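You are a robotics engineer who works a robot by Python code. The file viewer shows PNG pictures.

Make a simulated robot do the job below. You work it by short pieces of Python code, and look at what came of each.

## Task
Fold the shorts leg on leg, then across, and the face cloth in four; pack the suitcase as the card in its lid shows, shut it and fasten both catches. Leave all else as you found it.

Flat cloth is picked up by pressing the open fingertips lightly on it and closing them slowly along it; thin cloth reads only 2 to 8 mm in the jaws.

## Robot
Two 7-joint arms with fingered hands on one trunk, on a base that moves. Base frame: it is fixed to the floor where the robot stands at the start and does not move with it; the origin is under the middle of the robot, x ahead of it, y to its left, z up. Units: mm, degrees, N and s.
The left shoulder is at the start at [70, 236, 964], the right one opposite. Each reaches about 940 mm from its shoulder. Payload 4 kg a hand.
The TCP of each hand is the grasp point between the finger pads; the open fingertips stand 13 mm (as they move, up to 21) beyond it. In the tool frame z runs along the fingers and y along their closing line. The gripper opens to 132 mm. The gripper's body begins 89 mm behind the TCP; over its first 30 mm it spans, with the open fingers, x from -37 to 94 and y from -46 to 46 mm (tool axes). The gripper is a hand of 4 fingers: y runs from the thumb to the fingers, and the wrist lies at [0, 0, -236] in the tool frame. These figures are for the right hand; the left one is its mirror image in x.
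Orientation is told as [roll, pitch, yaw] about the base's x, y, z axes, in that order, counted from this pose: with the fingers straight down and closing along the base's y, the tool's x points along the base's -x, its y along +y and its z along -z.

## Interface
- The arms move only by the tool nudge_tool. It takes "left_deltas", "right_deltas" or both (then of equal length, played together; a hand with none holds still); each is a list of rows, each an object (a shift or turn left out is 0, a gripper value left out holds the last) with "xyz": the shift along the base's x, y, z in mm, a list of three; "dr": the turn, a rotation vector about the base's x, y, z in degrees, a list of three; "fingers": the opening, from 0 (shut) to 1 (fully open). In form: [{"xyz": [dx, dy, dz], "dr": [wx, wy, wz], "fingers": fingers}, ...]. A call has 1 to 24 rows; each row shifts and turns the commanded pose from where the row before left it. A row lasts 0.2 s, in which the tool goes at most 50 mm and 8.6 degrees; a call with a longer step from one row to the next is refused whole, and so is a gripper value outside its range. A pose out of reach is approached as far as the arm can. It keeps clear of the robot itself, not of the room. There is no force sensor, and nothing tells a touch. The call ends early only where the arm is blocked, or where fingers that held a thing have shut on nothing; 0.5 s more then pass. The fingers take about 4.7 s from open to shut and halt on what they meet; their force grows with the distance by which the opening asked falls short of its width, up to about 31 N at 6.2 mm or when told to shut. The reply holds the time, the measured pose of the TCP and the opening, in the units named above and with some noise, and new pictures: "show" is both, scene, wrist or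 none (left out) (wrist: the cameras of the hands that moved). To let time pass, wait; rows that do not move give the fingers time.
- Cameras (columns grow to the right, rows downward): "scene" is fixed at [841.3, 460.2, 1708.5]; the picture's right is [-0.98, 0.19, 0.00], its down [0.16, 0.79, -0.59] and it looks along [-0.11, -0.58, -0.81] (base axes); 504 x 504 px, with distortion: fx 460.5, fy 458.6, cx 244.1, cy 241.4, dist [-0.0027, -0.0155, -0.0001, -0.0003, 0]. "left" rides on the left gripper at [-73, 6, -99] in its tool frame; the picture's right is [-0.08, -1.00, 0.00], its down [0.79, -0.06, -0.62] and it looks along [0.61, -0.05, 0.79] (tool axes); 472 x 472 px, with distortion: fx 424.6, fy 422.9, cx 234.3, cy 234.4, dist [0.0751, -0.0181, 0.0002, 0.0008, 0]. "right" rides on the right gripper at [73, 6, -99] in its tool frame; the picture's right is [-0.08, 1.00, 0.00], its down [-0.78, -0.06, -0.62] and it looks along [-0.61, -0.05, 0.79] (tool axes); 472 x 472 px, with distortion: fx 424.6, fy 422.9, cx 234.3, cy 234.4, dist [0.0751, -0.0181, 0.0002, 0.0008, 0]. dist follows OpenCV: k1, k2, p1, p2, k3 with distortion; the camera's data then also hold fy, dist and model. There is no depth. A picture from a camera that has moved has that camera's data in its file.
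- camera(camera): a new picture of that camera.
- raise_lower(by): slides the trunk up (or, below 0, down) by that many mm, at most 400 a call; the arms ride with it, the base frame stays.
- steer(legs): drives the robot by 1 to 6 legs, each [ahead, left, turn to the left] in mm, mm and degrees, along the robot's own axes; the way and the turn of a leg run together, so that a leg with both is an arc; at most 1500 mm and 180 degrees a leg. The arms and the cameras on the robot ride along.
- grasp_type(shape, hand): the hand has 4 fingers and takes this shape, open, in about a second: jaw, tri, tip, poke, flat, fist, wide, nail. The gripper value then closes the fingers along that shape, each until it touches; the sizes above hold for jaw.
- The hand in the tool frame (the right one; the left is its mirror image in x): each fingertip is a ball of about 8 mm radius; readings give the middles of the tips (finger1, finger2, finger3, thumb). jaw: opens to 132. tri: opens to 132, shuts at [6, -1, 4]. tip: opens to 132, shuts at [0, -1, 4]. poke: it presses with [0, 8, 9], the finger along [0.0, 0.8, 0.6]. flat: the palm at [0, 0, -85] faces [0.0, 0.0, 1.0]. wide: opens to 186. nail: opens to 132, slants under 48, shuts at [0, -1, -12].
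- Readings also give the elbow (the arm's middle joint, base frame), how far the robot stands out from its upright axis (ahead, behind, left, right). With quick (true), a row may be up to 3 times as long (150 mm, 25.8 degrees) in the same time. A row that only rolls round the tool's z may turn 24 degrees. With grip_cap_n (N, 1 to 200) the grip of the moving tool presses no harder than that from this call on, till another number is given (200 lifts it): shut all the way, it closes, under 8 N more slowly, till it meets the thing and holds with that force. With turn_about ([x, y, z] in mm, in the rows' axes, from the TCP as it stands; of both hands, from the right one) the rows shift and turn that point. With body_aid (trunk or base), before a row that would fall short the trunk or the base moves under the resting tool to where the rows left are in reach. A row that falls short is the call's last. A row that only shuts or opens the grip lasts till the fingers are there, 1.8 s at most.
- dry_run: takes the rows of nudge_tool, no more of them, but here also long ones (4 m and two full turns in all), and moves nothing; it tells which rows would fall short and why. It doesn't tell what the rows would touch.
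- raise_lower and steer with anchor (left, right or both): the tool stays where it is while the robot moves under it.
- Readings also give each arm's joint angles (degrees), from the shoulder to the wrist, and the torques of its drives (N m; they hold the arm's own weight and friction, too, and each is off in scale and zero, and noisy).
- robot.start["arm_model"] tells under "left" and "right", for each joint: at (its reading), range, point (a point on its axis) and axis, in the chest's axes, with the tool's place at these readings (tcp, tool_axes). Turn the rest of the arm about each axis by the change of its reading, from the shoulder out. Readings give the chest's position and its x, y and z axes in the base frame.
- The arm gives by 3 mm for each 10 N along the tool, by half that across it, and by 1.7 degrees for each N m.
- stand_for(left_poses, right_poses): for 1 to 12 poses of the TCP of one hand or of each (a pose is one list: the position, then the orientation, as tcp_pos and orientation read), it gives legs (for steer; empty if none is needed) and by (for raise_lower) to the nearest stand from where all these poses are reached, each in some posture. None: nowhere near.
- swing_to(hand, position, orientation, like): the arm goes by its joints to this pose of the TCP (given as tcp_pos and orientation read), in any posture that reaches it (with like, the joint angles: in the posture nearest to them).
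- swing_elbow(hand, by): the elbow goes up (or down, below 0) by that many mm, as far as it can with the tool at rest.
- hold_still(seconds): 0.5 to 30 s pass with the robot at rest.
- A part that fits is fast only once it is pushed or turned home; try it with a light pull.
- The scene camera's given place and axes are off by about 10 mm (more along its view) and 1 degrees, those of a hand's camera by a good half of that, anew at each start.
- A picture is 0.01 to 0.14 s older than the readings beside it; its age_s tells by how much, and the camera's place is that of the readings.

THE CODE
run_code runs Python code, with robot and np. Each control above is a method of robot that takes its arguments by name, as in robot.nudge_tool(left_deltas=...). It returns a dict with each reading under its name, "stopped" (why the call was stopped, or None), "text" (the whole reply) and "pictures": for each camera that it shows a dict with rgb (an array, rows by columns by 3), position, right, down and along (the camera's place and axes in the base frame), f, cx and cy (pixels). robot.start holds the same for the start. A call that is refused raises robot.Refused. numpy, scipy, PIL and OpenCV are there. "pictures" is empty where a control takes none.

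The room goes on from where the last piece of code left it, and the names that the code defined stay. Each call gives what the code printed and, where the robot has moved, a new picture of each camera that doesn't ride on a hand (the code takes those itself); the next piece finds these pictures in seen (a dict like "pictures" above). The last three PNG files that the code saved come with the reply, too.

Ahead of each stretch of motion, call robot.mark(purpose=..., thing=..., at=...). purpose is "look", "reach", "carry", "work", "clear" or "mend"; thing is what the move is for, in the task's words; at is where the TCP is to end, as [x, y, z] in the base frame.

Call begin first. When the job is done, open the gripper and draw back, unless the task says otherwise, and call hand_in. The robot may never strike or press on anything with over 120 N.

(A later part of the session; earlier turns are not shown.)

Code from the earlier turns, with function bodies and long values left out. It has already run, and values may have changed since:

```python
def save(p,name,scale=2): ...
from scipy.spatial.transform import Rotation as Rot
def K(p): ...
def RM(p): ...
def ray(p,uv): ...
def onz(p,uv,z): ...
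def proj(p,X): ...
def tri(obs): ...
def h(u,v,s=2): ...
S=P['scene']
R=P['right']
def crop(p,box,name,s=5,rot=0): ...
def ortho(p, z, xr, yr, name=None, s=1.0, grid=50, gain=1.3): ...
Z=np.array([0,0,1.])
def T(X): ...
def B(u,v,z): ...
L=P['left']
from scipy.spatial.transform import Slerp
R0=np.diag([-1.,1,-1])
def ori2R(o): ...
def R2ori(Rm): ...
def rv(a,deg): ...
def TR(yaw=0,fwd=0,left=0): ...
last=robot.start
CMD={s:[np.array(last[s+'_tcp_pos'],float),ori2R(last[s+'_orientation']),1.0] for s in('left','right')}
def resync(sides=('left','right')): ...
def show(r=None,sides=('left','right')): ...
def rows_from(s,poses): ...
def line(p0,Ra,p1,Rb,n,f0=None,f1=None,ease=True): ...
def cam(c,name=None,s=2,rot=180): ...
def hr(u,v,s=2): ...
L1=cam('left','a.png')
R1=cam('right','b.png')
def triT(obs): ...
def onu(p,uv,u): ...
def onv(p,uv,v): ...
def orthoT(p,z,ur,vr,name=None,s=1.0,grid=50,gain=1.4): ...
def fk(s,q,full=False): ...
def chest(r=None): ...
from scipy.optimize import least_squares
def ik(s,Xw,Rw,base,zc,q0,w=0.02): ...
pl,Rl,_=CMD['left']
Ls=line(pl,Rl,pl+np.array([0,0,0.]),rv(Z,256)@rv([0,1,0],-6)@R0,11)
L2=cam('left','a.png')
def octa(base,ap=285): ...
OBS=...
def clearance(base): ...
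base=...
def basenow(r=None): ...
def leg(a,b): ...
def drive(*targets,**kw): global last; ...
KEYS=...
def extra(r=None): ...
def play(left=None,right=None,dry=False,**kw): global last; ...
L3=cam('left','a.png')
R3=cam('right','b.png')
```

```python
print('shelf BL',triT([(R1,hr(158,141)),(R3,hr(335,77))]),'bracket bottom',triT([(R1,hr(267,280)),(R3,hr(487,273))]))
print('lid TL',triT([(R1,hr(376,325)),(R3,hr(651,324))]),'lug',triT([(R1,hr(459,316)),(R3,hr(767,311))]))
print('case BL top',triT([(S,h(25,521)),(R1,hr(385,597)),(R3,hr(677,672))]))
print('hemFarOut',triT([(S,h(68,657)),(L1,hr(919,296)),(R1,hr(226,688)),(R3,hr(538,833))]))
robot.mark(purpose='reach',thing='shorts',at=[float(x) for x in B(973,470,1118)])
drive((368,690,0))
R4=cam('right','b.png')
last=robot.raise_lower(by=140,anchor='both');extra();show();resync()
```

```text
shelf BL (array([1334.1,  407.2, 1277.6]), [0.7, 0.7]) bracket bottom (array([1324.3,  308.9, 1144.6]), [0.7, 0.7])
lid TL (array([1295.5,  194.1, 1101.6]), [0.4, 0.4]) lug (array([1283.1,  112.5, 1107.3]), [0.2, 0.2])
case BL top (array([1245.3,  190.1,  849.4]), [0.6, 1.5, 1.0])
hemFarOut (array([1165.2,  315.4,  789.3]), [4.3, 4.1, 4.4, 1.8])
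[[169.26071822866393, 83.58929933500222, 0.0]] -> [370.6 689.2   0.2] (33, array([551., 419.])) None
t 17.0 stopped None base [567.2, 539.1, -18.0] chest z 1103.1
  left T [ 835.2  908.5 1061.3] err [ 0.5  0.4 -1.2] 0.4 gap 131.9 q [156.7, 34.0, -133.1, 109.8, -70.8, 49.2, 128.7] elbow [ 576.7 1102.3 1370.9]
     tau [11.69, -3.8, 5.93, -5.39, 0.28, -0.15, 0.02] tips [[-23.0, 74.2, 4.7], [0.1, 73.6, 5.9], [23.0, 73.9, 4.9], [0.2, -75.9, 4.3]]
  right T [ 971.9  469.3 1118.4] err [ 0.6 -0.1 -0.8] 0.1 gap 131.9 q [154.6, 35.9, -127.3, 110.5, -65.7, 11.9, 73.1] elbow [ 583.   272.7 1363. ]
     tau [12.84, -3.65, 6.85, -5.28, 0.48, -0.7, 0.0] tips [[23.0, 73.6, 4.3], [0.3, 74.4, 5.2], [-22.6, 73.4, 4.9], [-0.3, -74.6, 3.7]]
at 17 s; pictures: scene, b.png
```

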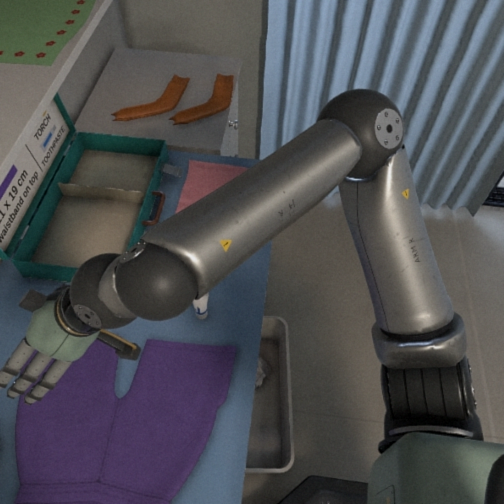

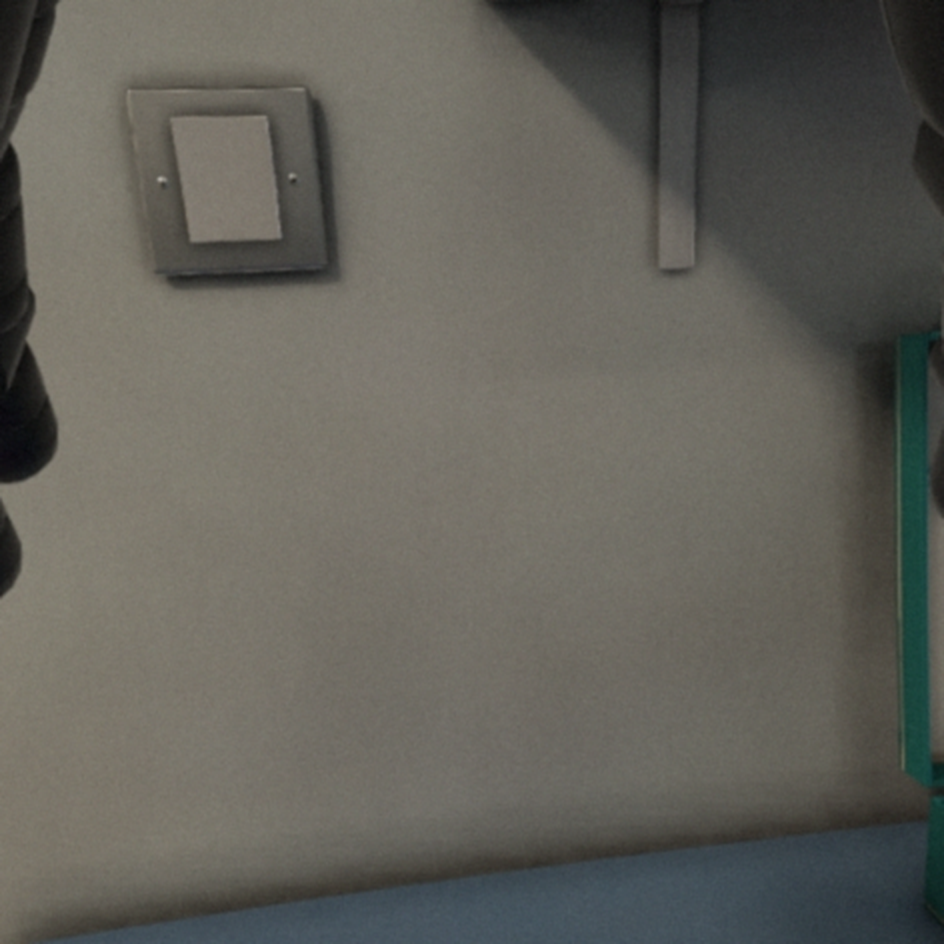

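```python
def yawline(p0,Ra,p1,Rb,n,f0=None,f1=None):
    return line(p0,Ra,p1,Rb,n,f0,f1,ease=False)
pl,Rl,_=CMD['left'];pr,Rr,_=CMD['right']
Ls=line(pl,Rl,B(820,665,940),TR(90,3),24,1.0,0.75)
Rs=line(pr,Rr,B(765,385,940),TR(-90,3),24,1.0,0.75)
ok=play(Ls,Rs,dry=True)
if ok:
    robot.mark(purpose='reach',thing='shorts',at=[float(x) for x in Rs[-1][0]])
    play(Ls,Rs);show()
    L5=cam('left','a.png');R5=cam('right','b.png')
```

```text
every row is in reach
t 22.9 stopped None base [567.2, 539.1, -18.0] chest z 1103.9
  left T [820.6 664.6 941.4] err [ 0.6 -0.4  1.4] 0.5 gap 100.1 q [143.4, 1.0, -124.7, 107.8, -43.4, 39.0, 17.3] elbow [ 660.5  907.8 1373. ]
     tau [14.09, 5.42, 4.3, -5.63, 0.03, -0.05, -0.03] tips [[-22.7, 58.8, 6.0], [0.6, 56.9, 4.8], [23.1, 57.8, 5.5], [-0.5, -58.9, 3.6]]
  right T [766.  385.  941.1] err [1.  0.  1.1] 0.1 gap 99.0 q [149.3, 59.6, -129.3, 132.7, -81.3, 26.4, 155.7] elbow [ 556.3  168.3 1262.9]
     tau [9.79, -8.81, 7.09, -3.32, 0.15, -0.06, -0.01] tips [[22.8, 58.6, 5.4], [-0.5, 57.9, 5.2], [-23.8, 57.9, 4.8], [0.5, -58.5, 3.9]]
at 23 s; pictures: scene, a.png, b.png
```

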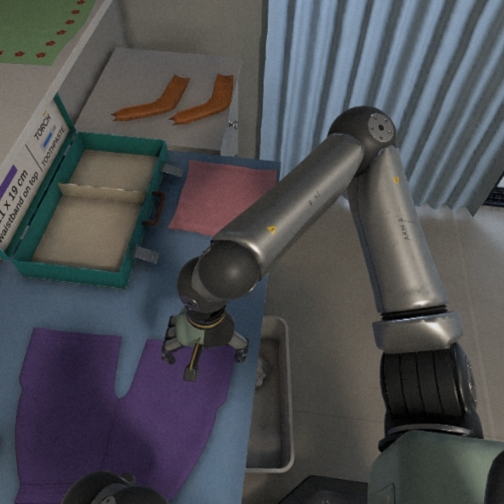

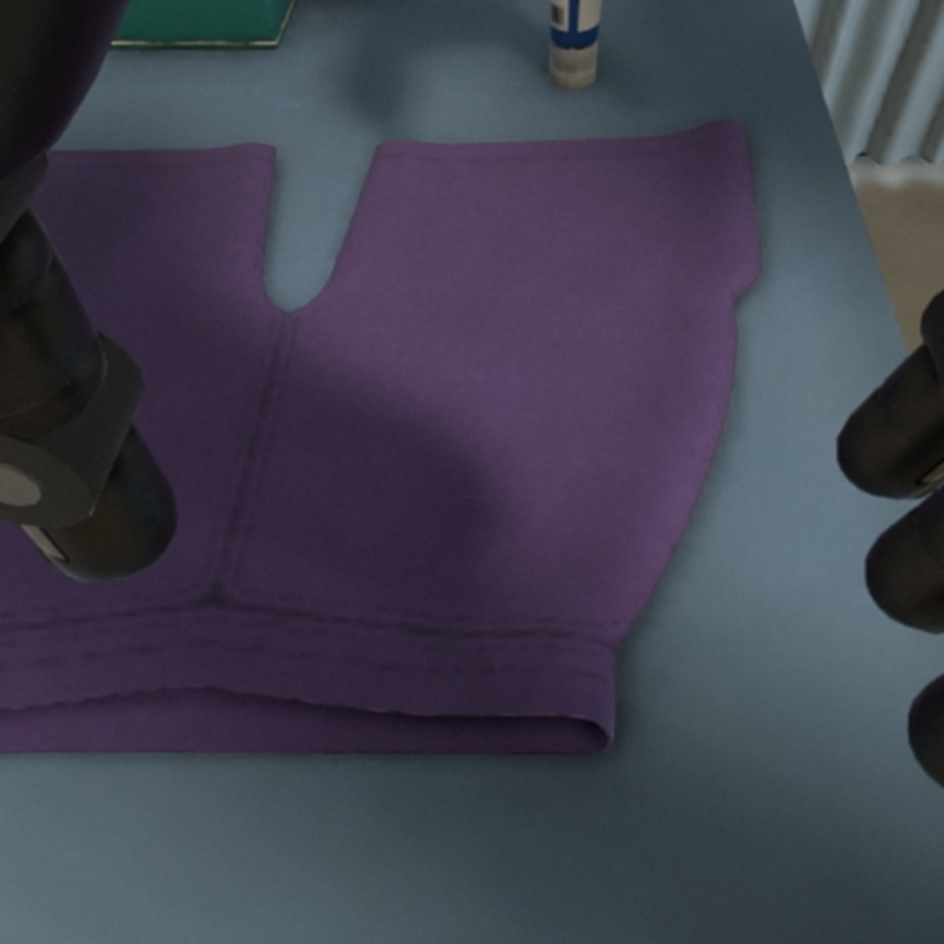

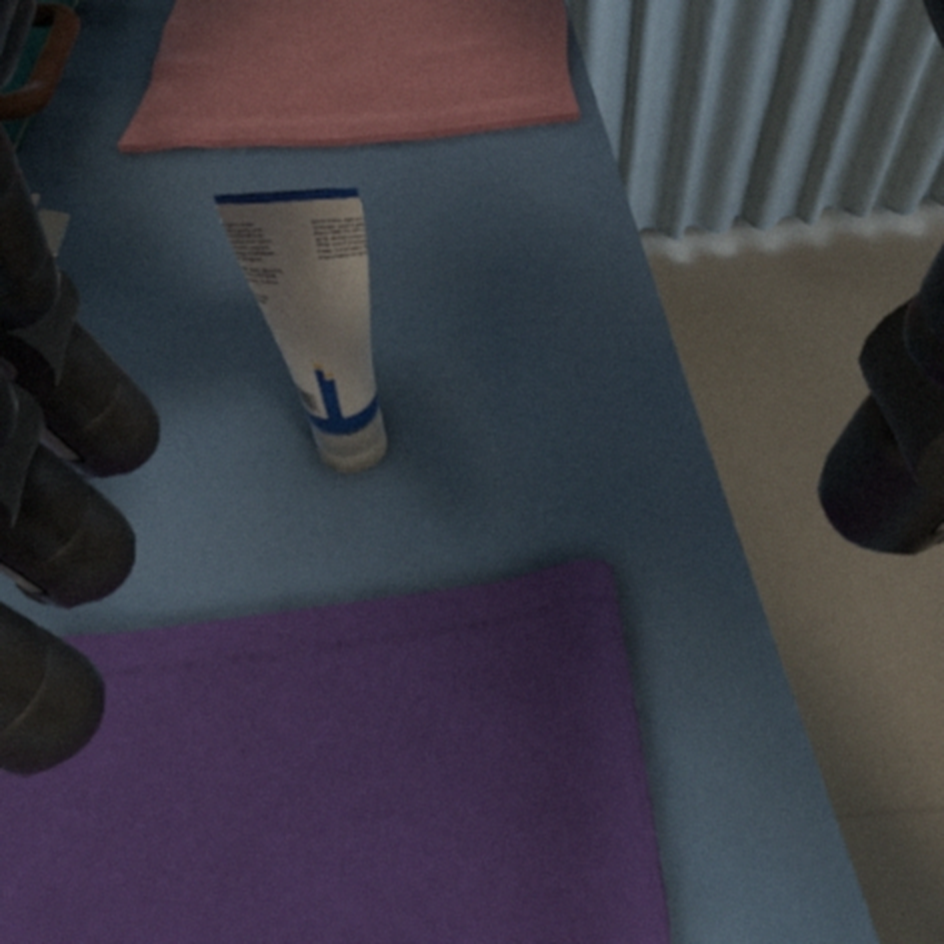

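```python
for p,k in ((S,'s'),(R,'r'),(R1,'r'),(R3,'r'),(R4,'r'),(R5,'r'),(L,'l'),(L1,'l'),(L2,'l'),(L3,'l'),(L5,'l')): p['cam']=k
PTS={
'FLb':[(S,h(252,574)),(R,h(663,816)),(R1,hr(285,828)),(L5,hr(276,45))],
'FLt':[(S,h(243,545)),(R,h(682,917)),(R1,hr(277,738))],
'BLt':[(S,h(25,521)),(R1,hr(385,597)),(R3,hr(677,672))],
'BRt':[(S,h(155,265)),(R1,hr(888,608))],
'c4':[(S,h(338,456)),(R,h(412,734)),(R1,hr(555,913)),(R5,hr(119,151))],
'c3':[(S,h(533,481)),(R,h(533,406)),(R5,hr(580,118))],
'tpA':[(S,h(376,573)),(R5,hr(215,197))],'tpB':[(S,h(417,582)),(R5,hr(358,188))],
'tp0':[(S,h(403,630)),(R5,hr(353,449)),(L5,hr(573,77)),(R,h(845,650))],
'wbMid':[(S,h(199,963)),(L1,hr(555,320)),(L5,hr(215,600))],
'crotch':[(S,h(238,797)),(L5,hr(291,313)),(L1,hr(722,367))],
'lidTL':[(R1,hr(376,325)),(R3,hr(651,324))],
'brk':[(R1,hr(267,280)),(R3,hr(487,273)),(R4,hr(677,269))],
'hFO':[(S,h(68,657)),(L1,hr(919,296)),(R1,hr(226,688)),(R3,hr(538,833))],
'tFL':[(L1,hr(255,419)),(L2,hr(875,284))],
}
EDGE=[(S,h(560,325)),(S,h(484,1005)),(R,h(0,267)),(R,h(940,452)),(L1,hr(255,419)),(L1,hr(940,702)),(L2,hr(875,284)),(L5,hr(795,0)),(L5,hr(905,340)),(R5,hr(567,0)),(R5,hr(880,940))]
CAL={k:np.zeros(6) for k in 'slr'}
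def corr(p,cal=None):
    c=(cal or CAL)[p['cam']];q=dict(p);M=RM(p);M2=Rot.from_rotvec(np.radians(c[:3])).as_matrix()@M
    q['right'],q['down'],q['along']=M2;q['position']=np.array(p['position'])+M.T@c[3:];return q
def BA():
    global CAL
    names=list(PTS);X0=np.array([tri(PTS[n])[0] for n in names])
    def f(x):
        cal={k:x[6*i:6*i+6] for i,k in enumerate('slr')};r=[];cache={}
        def cp(p):
            if id(p) not in cache: cache[id(p)]=corr(p,cal)
            return cache[id(p)]
        for n,X in zip(names,x[21:].reshape(-1,3)):
            for p,uv in PTS[n]: r+=list((proj(cp(p),X)[0]-uv)/1.2)
        for p,uv in EDGE:
            Y=T(onz(cp(p),uv,x[18]));r.append((Y[0]-x[19]-x[20]*Y[1]/1000)/2.5)
        r+=list(cal['s']/[.7,.7,.7,7,7,12])+list(cal['l']/[.4,.4,.4,4,4,6])+list(cal['r']/[.4,.4,.4,4,4,6])
        return np.array(r)
    s=least_squares(f,np.r_[np.zeros(18),787,670,0,X0.ravel()],loss='soft_l1',x_scale='jac')
    CAL={k:s.x[6*i:6*i+6] for i,k in enumerate('slr')}
    sd=np.sqrt(np.diag(np.linalg.inv(s.jac.T@s.jac)))
    print({k:np.round(v,2).tolist() for k,v in CAL.items()},'table z,u,slope',s.x[18:21],sd[18:21],'rms',np.sqrt(np.mean(s.fun**2)))
    for n,X in zip(names,s.x[21:].reshape(-1,3)): print(n,T(X),[np.round(np.linalg.norm(proj(corr(p),X)[0]-uv),1).item() for p,uv in PTS[n]])
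BA()
```

```text
{'s': [0.13, 0.22, 0.67, -3.1, -0.11, 7.5], 'l': [0.19, -0.22, 0.19, 7.72, 1.92, 6.21], 'r': [-0.45, -0.81, -0.33, -0.6, 1.5, 3.71]} table z,u,slope [774.3 678.8 -13.2] [4.1 1.6 3.6] rms 0.5571971479796596
FLb [998.9 200.5 782.4] [2.1, 0.7, 0.6, 0.6]
FLt [995.  197.1 851.6] [0.7, 0.1, 0.2]
BLt [1244.9  200.8  846.6] [1.0, 0.2, 0.4]
BRt [1251.6 -235.6  847.1] [0.1, 0.1]
c4 [944.7  12.1 782.8] [1.5, 0.8, 0.9, 0.6]
c3 [692.5  18.1 779.1] [1.0, 0.3, 0.6]
tpA [833.3 238.8 896.6] [0.0, 0.0]
tpB [792.  244.8 899.1] [1.0, 0.2]
tp0 [814.6 239.8 780.9] [0.7, 0.8, 0.7, 0.8]
wbMid [932.4 594.1 781.2] [0.4, 0.2, 0.2]
crotch [939.7 443.5 779.4] [0.9, 0.6, 1.2]
lidTL [1293.9  203.6 1097.3] [0.2, 0.2]
brk [1319.7  317.4 1140. ] [0.8, 0.2, 0.3]
hFO [1161.6  325.9  790.3] [1.0, 0.5, 0.9, 2.1]
tFL [668.6 710.1 774. ] [0.3, 0.3]
at 23 s; pictures: none, as the robot has not moved
```

```python
orthoT(corr(L5),786,(680,1080),(280,680),'a.png',2.4,25,1.5)
orthoT(corr(R5),786,(660,960),(200,450),'b.png',3,25,1.8)
orthoT(corr(S),786,(660,1220),(200,700),'c.png',2,25,1.5)
```

```text
at 23 s; pictures: a.png, b.png, c.png
```

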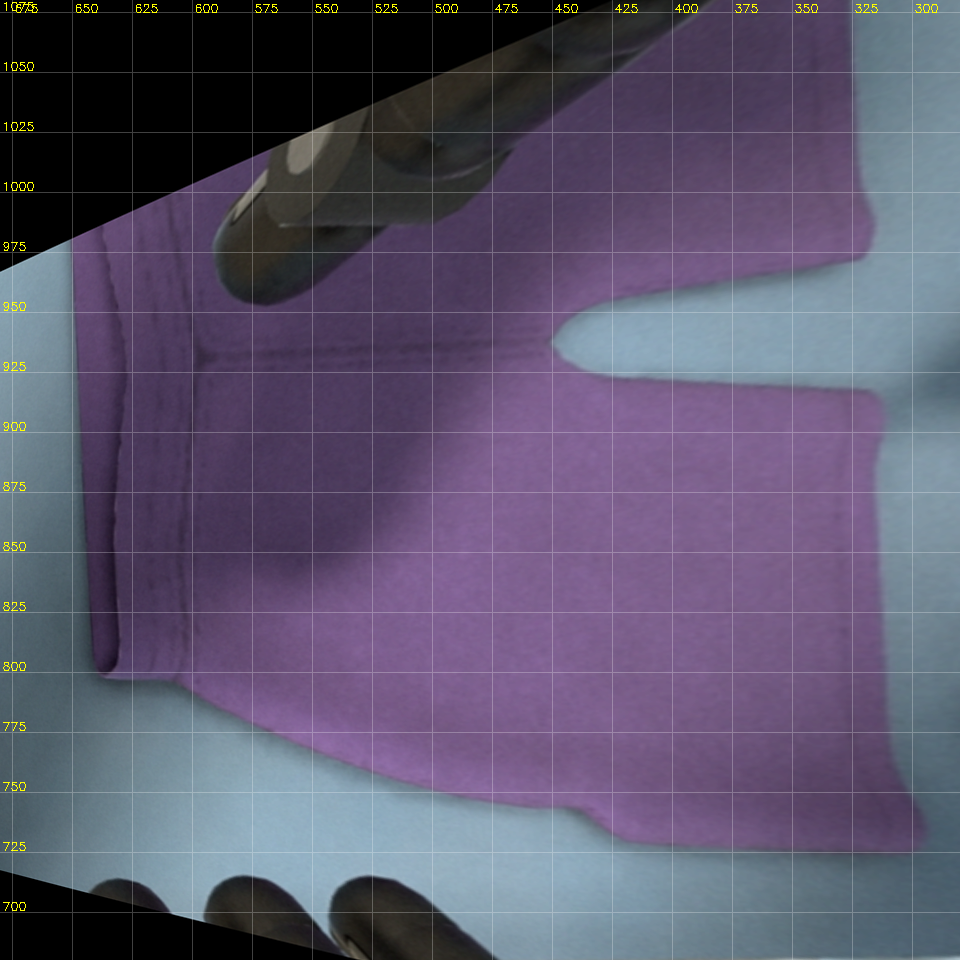

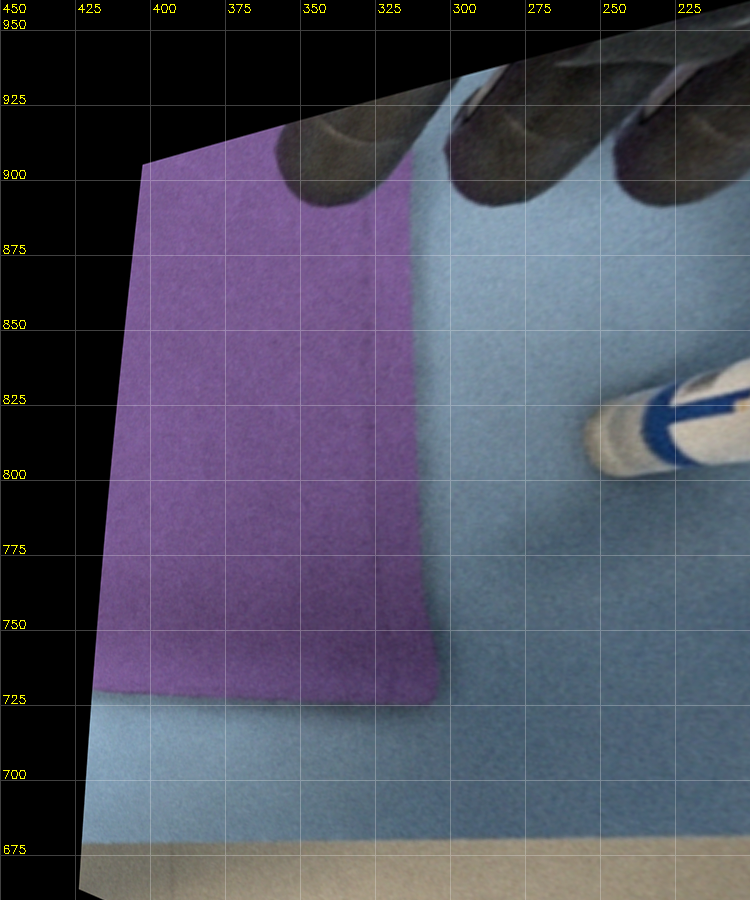

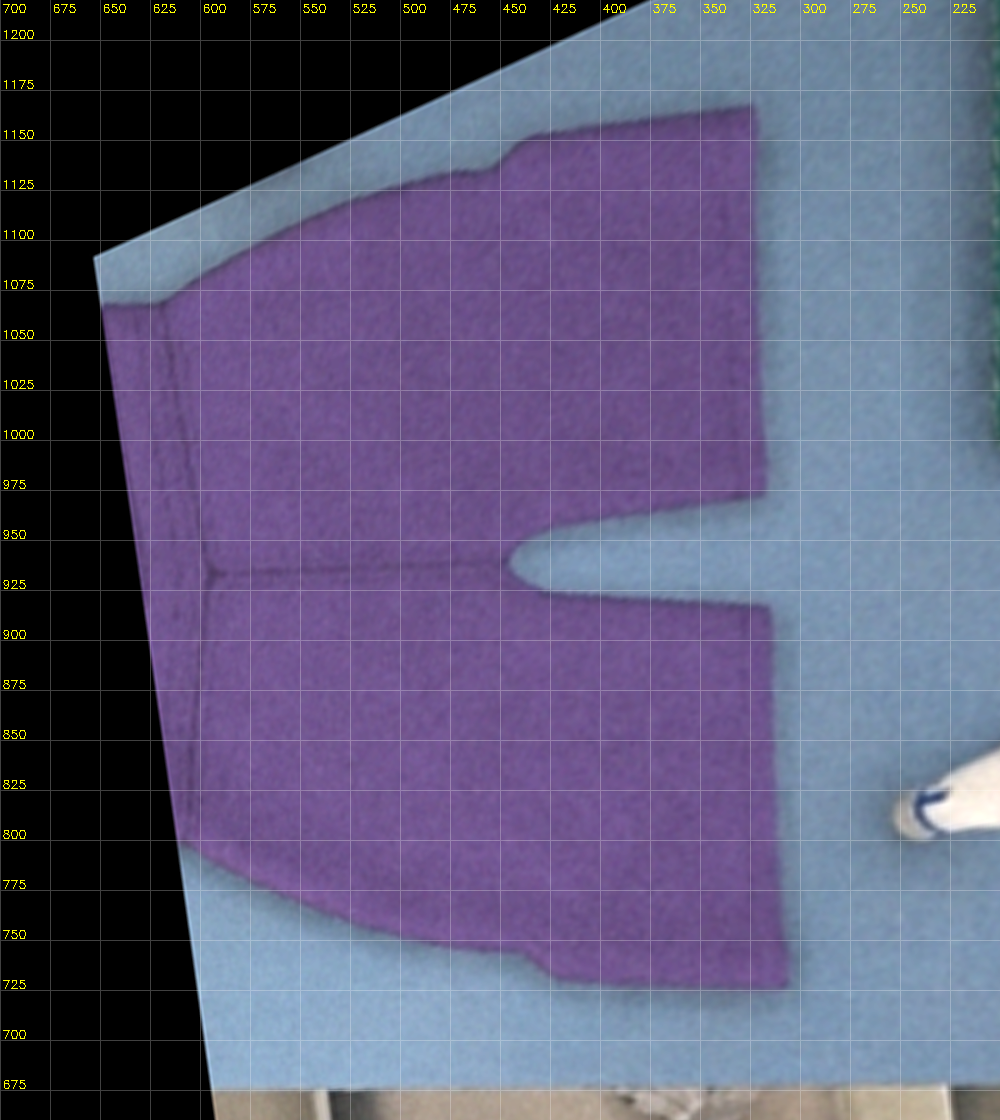

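```python
def force(s,r,r0):
    c,C=chest(r);X,A,pts,ax=fk(s,r[s+'_joint angles'],True)
    J=np.array([np.cross(a,X-p) for a,p in zip(ax,pts)])/1000
    dt=np.array(r[s+'_joint torques'])-np.array(r0[s+'_joint torques'])
    return T(-C@np.linalg.lstsq(J,dt,rcond=None)[0])
def brief(r0=None,sides=('left','right')):
    for s in sides:
        p=np.array(last[s+'_tcp_pos']);tips=np.array(last[s+'_fingertips'])
        print(s[0],'T',T(p),'err',T(p-CMD[s][0]),'gap',last[s+'_finger_gap'],'F',force(s,last,r0) if r0 else '', 'tipz',tips[:,2],'tipy',tips[:,1])
pl,Rl,_=CMD['left'];pr,Rr,_=CMD['right']
def via(p0,Ra,pm,p1,Rb,n,f0=None,f1=None,rt=1.0,ft=1.0):
    "quadratic Bezier with the turn done by fraction rt and the fingers by ft"
    sl=Slerp([0,1],Rot.from_matrix([Ra,Rb]));out=[]
    for i in range(1,n+1):
        t0=i/n;t=0.5*t0+0.5*(3*t0*t0-2*t0**3)
        f=None if f1 is None else (f1 if f0 is None else f0+(f1-f0)*min(1,t0/ft))
        out.append(((1-t)**2*p0+2*t*(1-t)*pm+t*t*p1,sl(min(1,t0/rt)).as_matrix(),f))
    return out
Ls=via(pl,Rl,B(810,612,890),B(810,612,812),TR(85,3),12,0.75,0.37,0.8,0.85)
Rs=via(pr,Rr,B(745,350,890),B(745,350,812),TR(-90,3),12,0.75,0.37,0.8,0.85)
if play(Ls,Rs,dry=True):
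    robot.mark(purpose='reach',thing='shorts',at=[float(x) for x in B(745,350,792)])
    play(Ls,Rs);show();ref=last
    L6=cam('left','a.png');R6=cam('right','b.png');L6['cam']='l';R6['cam']='r'
```

```text
every row is in reach
t 25.8 stopped None base [567.2, 539.1, -18.0] chest z 1103.5
  left T [810.1 611.6 812.8] err [ 0.1 -0.4  0.8] 0.5 gap 48.4 q [126.0, -9.0, -124.5, 102.7, -44.8, 24.1, 16.2] elbow [ 723.3  847.3 1288.9]
     tau [15.33, 5.97, 5.43, -3.67, 0.07, -0.19, 0.0] tips [[-23.1, 31.4, 5.0], [-0.3, 32.2, 4.0], [23.1, 32.1, 4.3], [-0.3, -33.8, 4.1]]
  right T [744.4 349.9 812.3] err [-0.6 -0.1  0.3] 0.2 gap 46.9 q [134.7, 70.4, -136.6, 136.0, -76.3, 4.2, 150.8] elbow [ 551.9  136.4 1184. ]
     tau [10.4, -7.83, 7.43, -0.18, 0.03, -0.03, -0.01] tips [[23.8, 31.7, 5.0], [-0.6, 31.7, 5.6], [-22.6, 31.6, 4.6], [0.5, -34.5, 4.0]]
at 26 s; pictures: scene, a.png, b.png
```

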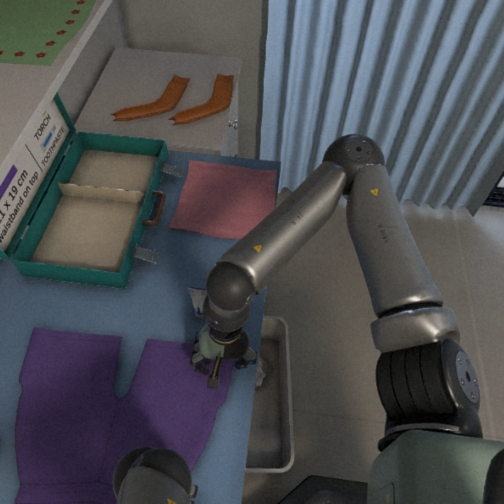

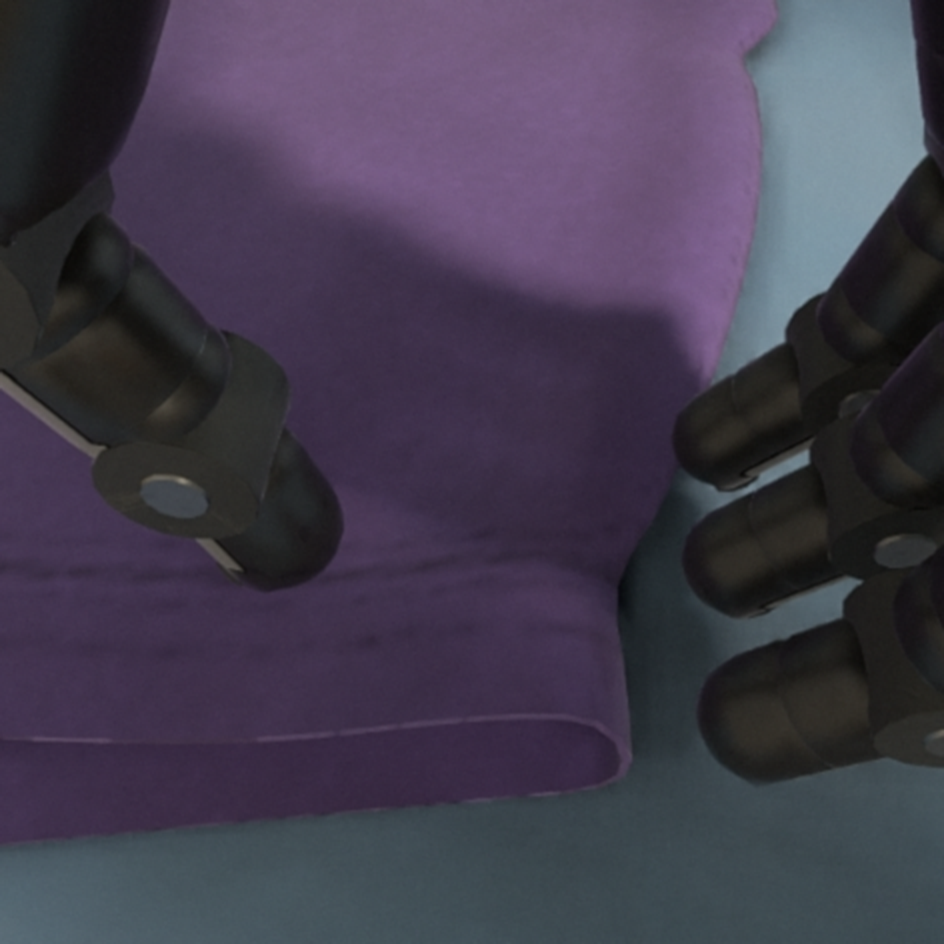

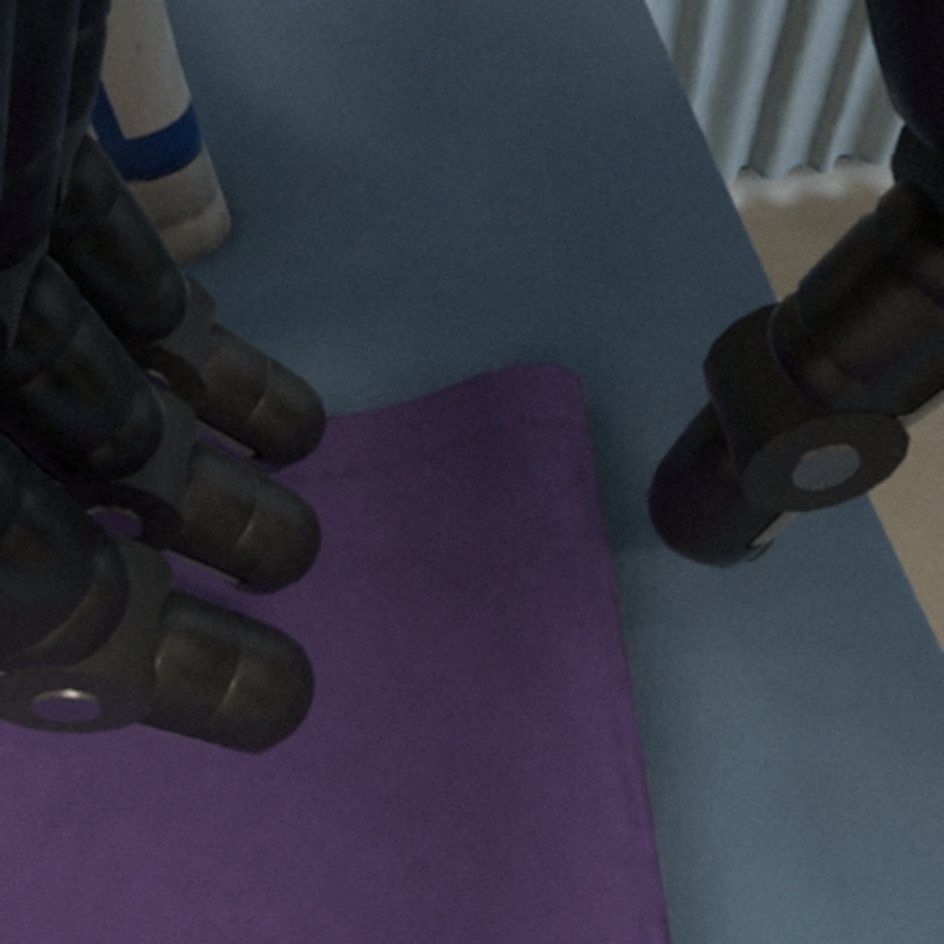

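```python
EDGE+=[(R6,hr(643,0)),(R6,hr(940,655))]
PTS['wN']=[(L5,hr(613,742)),(L6,hr(631,762))]
PTS['notch']=[(L5,hr(735,300)),(L6,hr(743,50)),(S,h(438,818))]
BA()
def touch(sides,first=8,step=2.5,maxd=32,thr=3.0,d=None):
    "lower till the torques show contact; returns per-side logs"
    d=-Z if d is None else d
    act=list(sides);r0=last;tot=0;k=0
    while act and tot<maxd:
        st=first if k==0 else step;tot+=st
        play(**{s:[(CMD[s][0]+d*st,CMD[s][1],None)] for s in act})
        if k==0: r0=last
        for s in list(act):
            F=force(s,last,r0);e=(np.array(last[s+'_tcp_pos'])-CMD[s][0])@-d
            print(s[0],'cmd',T(CMD[s][0]),'lag',round(e,1),'F',F,'tipz',np.array(last[s+'_fingertips'])[:,2],'gap',last[s+'_finger_gap'])
            if F@T(-d)>thr: act.remove(s)
        k+=1
    return r0
ref=touch(('left','right'),first=10,step=3,maxd=28)
```

```text
{'s': [0.09, 0.22, 0.72, -3.24, 0.03, 7.61], 'l': [0.26, -0.42, 0.18, 5.56, 1.67, 5.37], 'r': [-0.44, -0.85, -0.33, -0.8, 1.93, 3.63]} table z,u,slope [775.3 678.8 -13.8] [3.7 1.5 3.6] rms 0.5470216339002599
FLb [998.6 200.5 783.4] [2.0, 0.6, 0.8, 0.6]
FLt [995.  197.3 852.2] [0.7, 0.2, 0.2]
BLt [1244.7  201.1  847.3] [0.9, 0.2, 0.4]
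BRt [1251.9 -235.3  847.7] [0.2, 0.1]
c4 [944.6  12.3 783.5] [1.4, 0.8, 0.9, 0.6]
c3 [692.7  18.2 779.8] [1.1, 0.3, 0.6]
tpA [833.1 238.8 897.2] [0.1, 0.0]
tpB [791.9 244.8 899.7] [0.9, 0.2]
tp0 [814.4 239.8 781.7] [0.7, 0.9, 0.8, 0.7]
wbMid [931.4 594.3 781.9] [0.2, 0.1, 0.1]
crotch [939.  443.7 780.2] [1.0, 0.7, 1.2]
lidTL [1293.7  203.9 1097.9] [0.2, 0.2]
brk [1319.4  317.7 1140.6] [0.9, 0.2, 0.3]
hFO [1161.6  326.4  790.9] [0.8, 0.8, 0.8, 2.3]
tFL [669.3 711.2 773.8] [0.5, 0.4]
wN [796.4 637.9 787.7] [0.4, 0.2]
notch [742.1 438.7 786.8] [0.7, 0.7, 1.1]
l cmd [810. 612. 802.] lag 1.6 F [0. 0. 0.] tipz [5.  4.  4.3 4.1] gap 48.9
r cmd [745. 350. 802.] lag 0.7 F [0. 0. 0.] tipz [5.  5.6 4.6 4. ] gap 47.3
l cmd [810. 612. 799.] lag 1.4 F [0.2 0.1 0.5] tipz [5.  4.  4.3 4.1] gap 48.9
r cmd [745. 350. 799.] lag 0.6 F [-1.2 -0.5  3.4] tipz [5.  5.6 4.6 4. ] gap 47.3
l cmd [810. 612. 796.] lag 2.0 F [-0.7  1.1  2.6] tipz [5.  4.  4.3 4.1] gap 48.9
l cmd [810. 612. 793.] lag 4.5 F [-1.3  1.7  8.9] tipz [5.  4.  4.3 4.1] gap 48.9
at 28 s; pictures: scene
```

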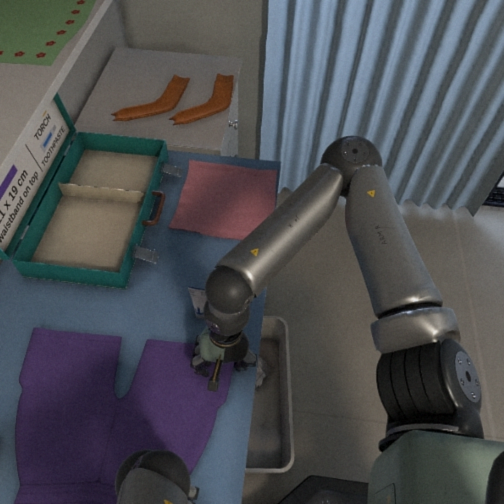

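```python
def mv(s,d,n=1,f=None,Rn=None):
    p,Rm,_=CMD[s];return line(p,Rm,p+B(*d),Rm if Rn is None else Rn,n,CMD[s][2],f)
play(right=mv('right',(0,0,-3.5)));brief(ref)
cam('left','a.png');cam('right','b.png')
```

```text
l T [809.7 611.9 797.5] err [-0.3 -0.1  4.5] gap 49.1 F [-0.9  1.4  8.4] tipz [5.  4.  4.3 4.1] tipy [ 31.4  32.2  32.1 -33.8]
r T [744.9 350.4 797. ] err [-0.1  0.4  1.5] gap 47.5 F [ 0.8 -0.3  1.1] tipz [5.  5.6 4.6 4. ] tipy [ 31.7  31.7  31.6 -34.5]
at 29 s; pictures: scene, a.png, b.png
```

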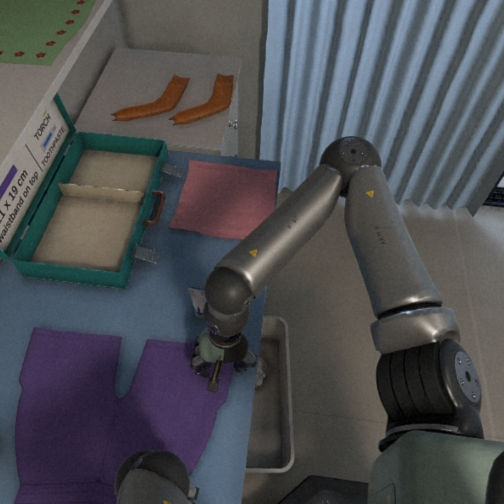

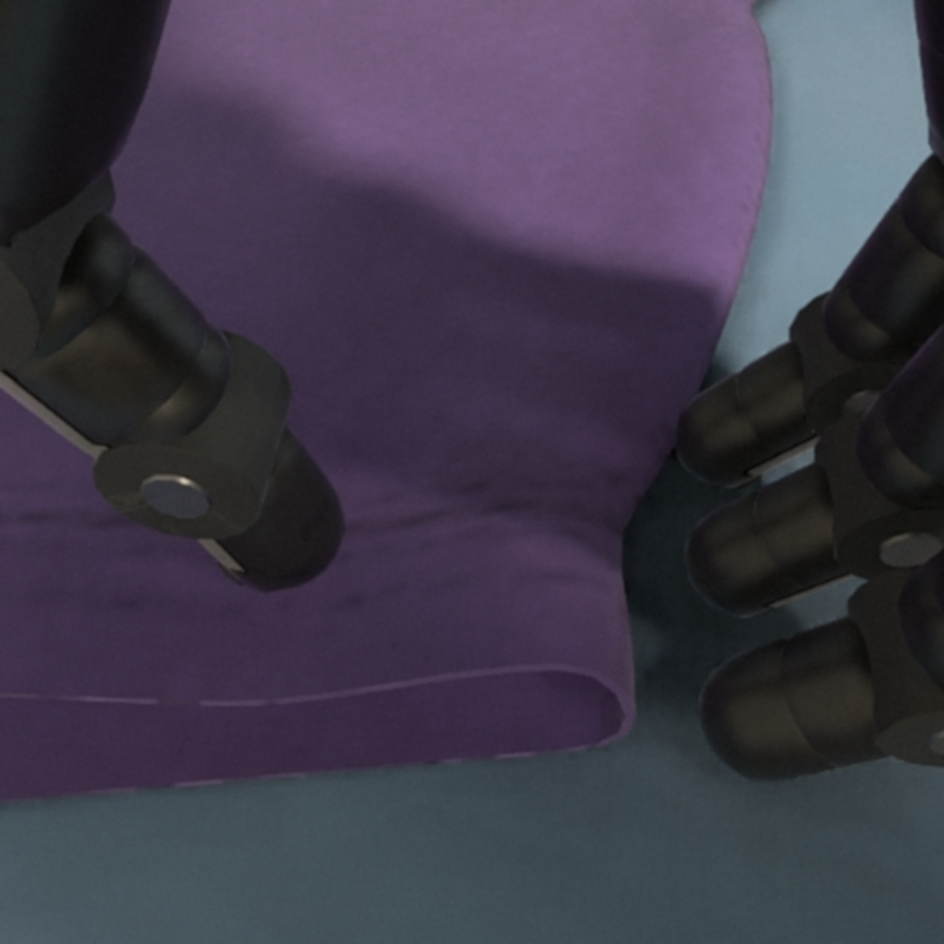

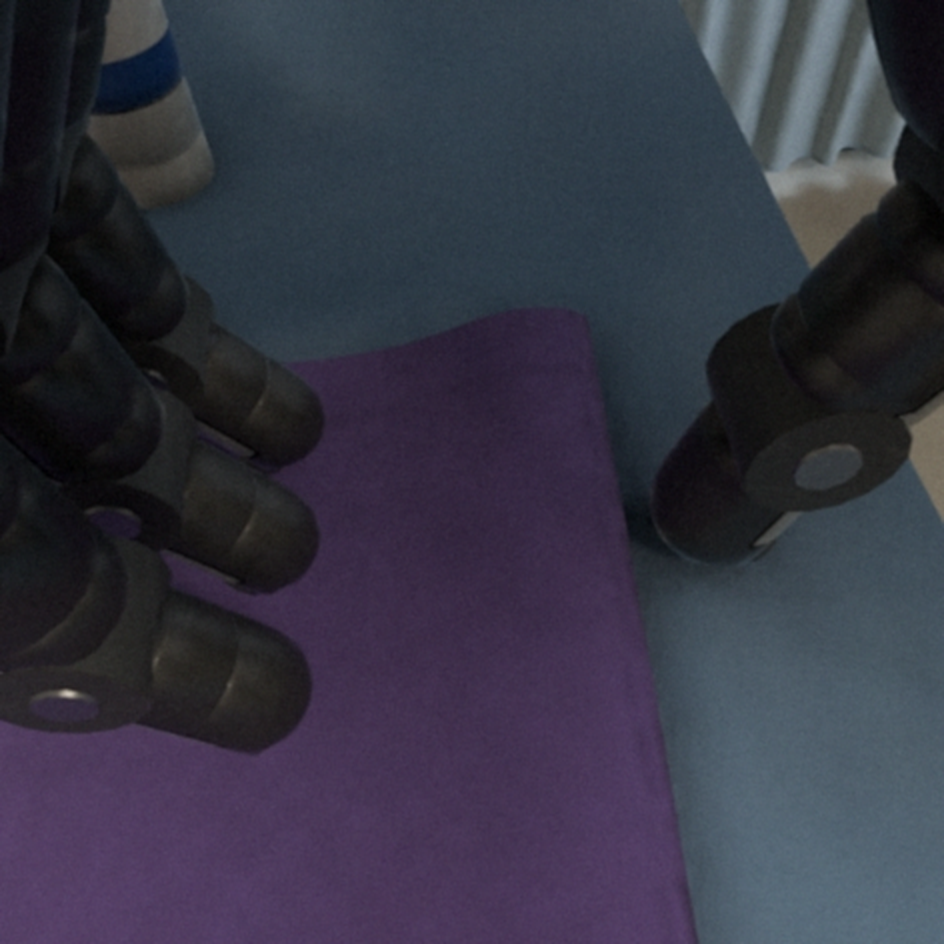

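```python
robot.mark(purpose='work',thing='shorts',at=[float(x) for x in B(755,350,794)])
def pinch(s,d,n=12,dz=0):
    p,Rm,f=CMD[s];out=[]
    for i in range(1,n+1): out.append((p+B(*d)*i/n+Z*dz,Rm,f*(1-i/n)))
    return out+[(out[-1][0],Rm,0.0)]*2
play(pinch('left',(10,-1,0),dz=1),pinch('right',(10,0,0),dz=-1.5));brief(ref)
cam('left','a.png');cam('right','b.png')
```

```text
l T [820.3 610.7 796.8] err [ 0.3 -0.3  2.8] gap 3.5 F [-0.1 -0.8  3.3] tipz [-1.1  5.   2.3 -2.2] tipy [-5.  13.1  1.5 -2.9]
r T [755.  350.4 795.4] err [0.  0.4 1.4] gap 3.4 F [0.4 1.6 2.7] tipz [ 1.5  5.3 -0.9  0.1] tipy [-0.2 11.7 -4.7 -3.7]
at 35 s; pictures: scene, a.png, b.png
```

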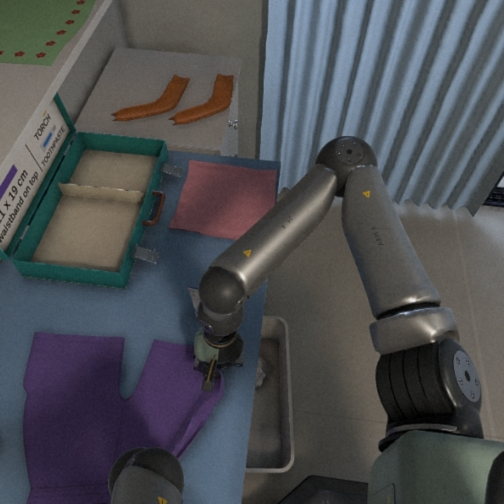

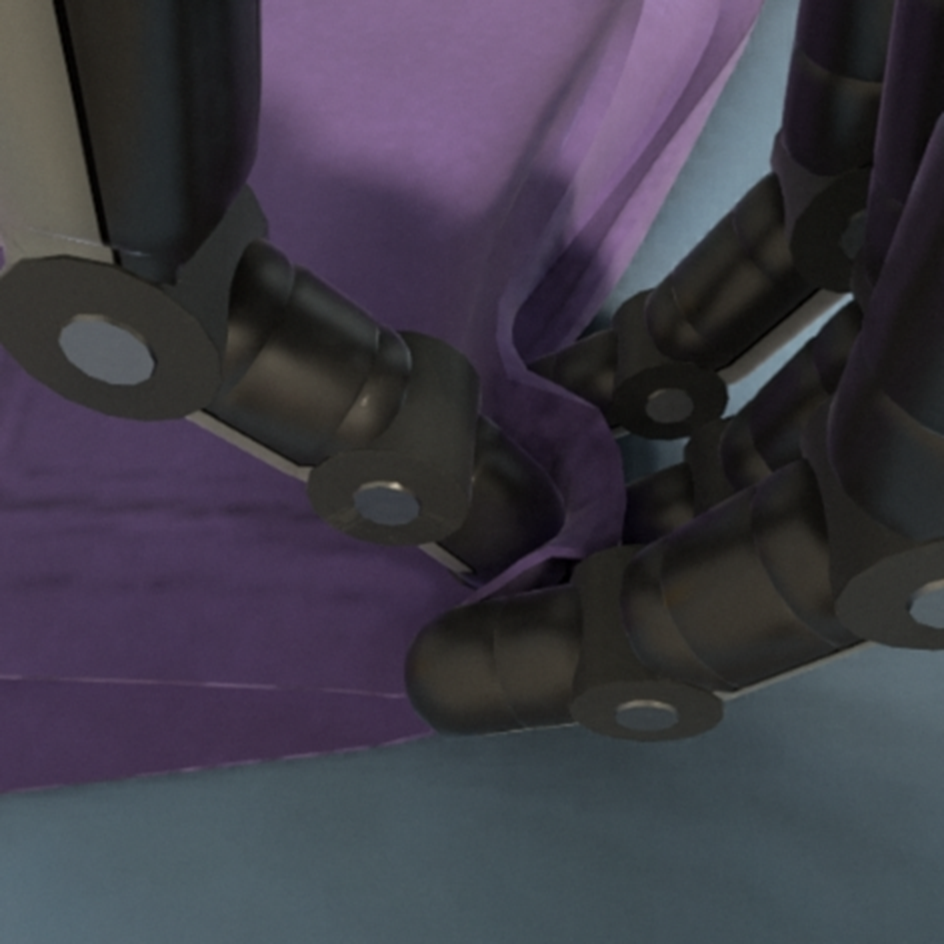

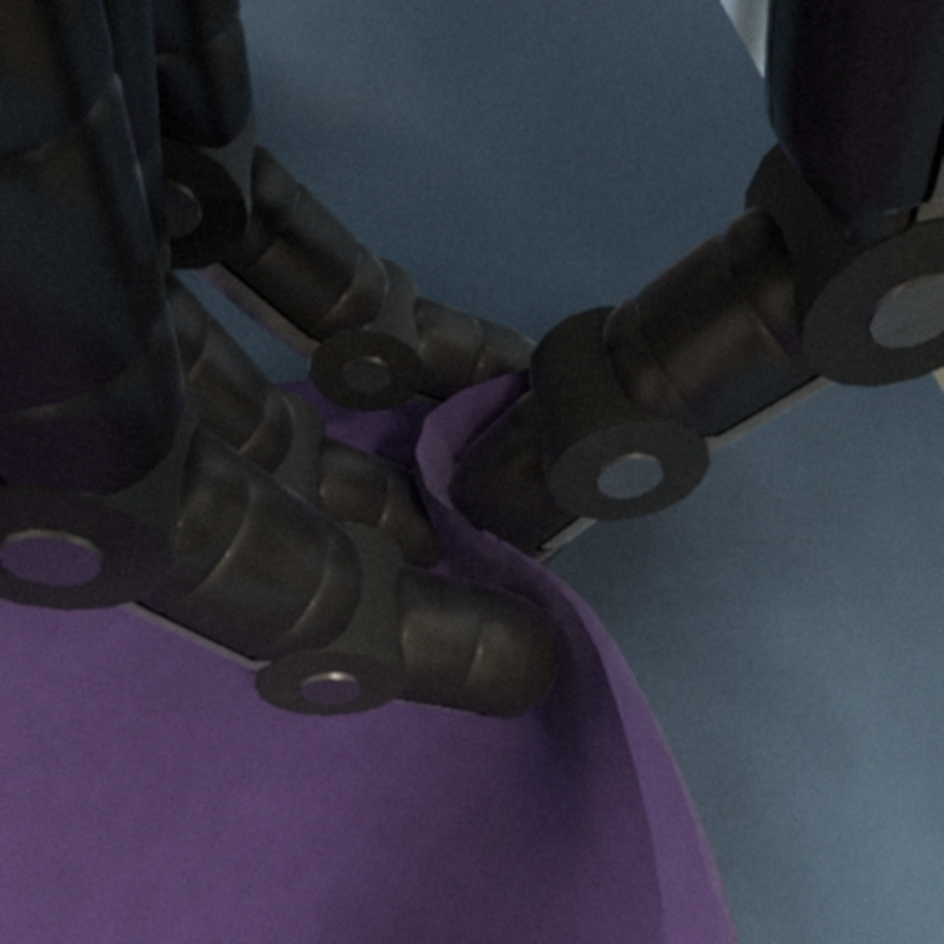

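```python
def scene(n=3):
    ps=[robot.camera(camera='scene')['pictures']['scene'] for _ in range(n)]
    p=dict(ps[0]);p['rgb']=np.mean([q['rgb'] for q in ps],0).astype(np.uint8);p['cam']='s';return corr(p)
def hand(s,name=None):
    p=cam(s,name);p['cam']=s[0];return p
S2=scene();orthoT(S2,790,(660,1220),(200,700),'c.png',2,25,1.5)
```

```text
at 35 s; pictures: c.png
```

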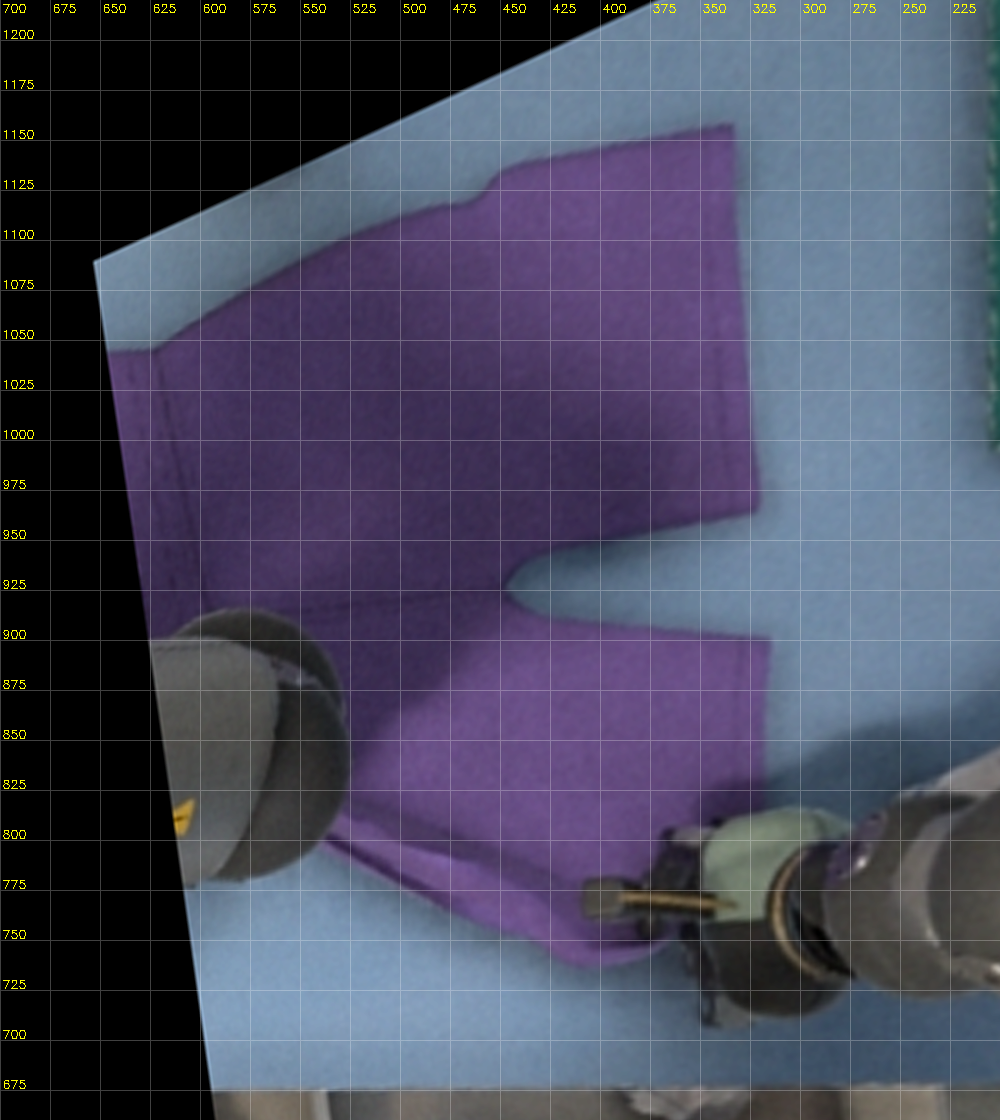

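```python
def arc(p0,Ra,p1,Rb,H,n,t0=0,t1=1,pw=0.85):
    sl=Slerp([0,1],Rot.from_matrix([Ra,Rb]));out=[]
    for i in range(1,n+1):
        t=t0+(t1-t0)*i/n;a=np.pi*t;s=0.7*(1-np.cos(a))/2+0.3*t
        out.append((p0+(p1-p0)*s+Z*H*max(np.sin(a),0)**1.0,sl(min(s,1)).as_matrix(),None))
    return out
def shelfgap(s,path,base=None,zc=None):
    base=base or basenow();zc=zc or last['chest position'][2];q=np.array(last[s+'_joint angles']);m=1e9
    C=rv(Z,base[2]-18.2+1e-9);c=B(base[0],base[1],zc)
    for p,Rm,_ in path:
        q,e,el=ik(s,p,Rm,base,zc,q);X,A,pts,_=fk(s,q,True)
        cs=[(pts[5],55),(pts[4],60),(pts[3],65),((pts[3]+pts[4])/2,55),(X+A@[(85 if s=='right' else -85),6,-110],30),(X+A@[0,0,-130],60)]
        for y,rad in cs:
            t=T(C@y+c);d=np.array([max(1015-t[0],0),max(t[1]-415,0),max(1268-t[2],t[2]-1300,0)]);m=min(m,np.linalg.norm(d)-rad)
    return round(m)
pl0,Rl0,_=CMD['left'];pr0,Rr0,_=CMD['right']
eL=(B(1033,626,820),TR(99,14));eR=(B(1136,367,820),TR(-82,14))
Ls=arc(pl0,Rl0,*eL,88,32);Rs=arc(pr0,Rr0,*eR,155,32)
print('shelf',shelfgap('right',Rs[8::3]))
if play(Ls,Rs,dry=True):
    robot.mark(purpose='work',thing='shorts',at=[float(x) for x in eR[0]])
    play(Ls[:23],Rs[:23]);show()
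    L7=hand('left','a.png');R7=hand('right','b.png');S3=scene();orthoT(S3,790,(660,1220),(200,700),'c.png',2,25,1.5)
```

```text
shelf -2
every row is in reach
t 40.6 stopped None base [567.3, 539.1, -18.0] chest z 1104.0
  left T [988.4 622.2 883. ] err [ 0.6 -0.6  0.5] 0.6 gap 0.0 q [120.5, -9.4, -124.8, 71.3, -59.0, 29.3, -1.3] elbow [ 739.3  844.2 1260.1]
     tau [20.06, 5.05, 4.2, -5.19, -0.61, -0.24, 0.06] tips [[-22.1, -7.3, -1.5], [0.3, 15.6, 7.7], [22.8, -0.6, 1.9], [-0.1, 1.3, -2.0]]
  right T [1055.8  363.1  933.6] err [ 0.7 -0.3 -0.7] 0.4 gap 0.0 q [124.2, 31.6, -131.8, 71.2, -67.9, 27.3, 121.7] elbow [ 705.6  293.9 1260.1]
     tau [21.58, -2.66, 6.59, -4.46, 0.2, -0.71, -0.04] tips [[22.8, -3.2, 1.4], [0.3, 14.4, 5.7], [-23.3, -8.3, -2.3], [0.0, -0.7, -0.6]]
at 41 s; pictures: scene, a.png, b.png, c.png
```

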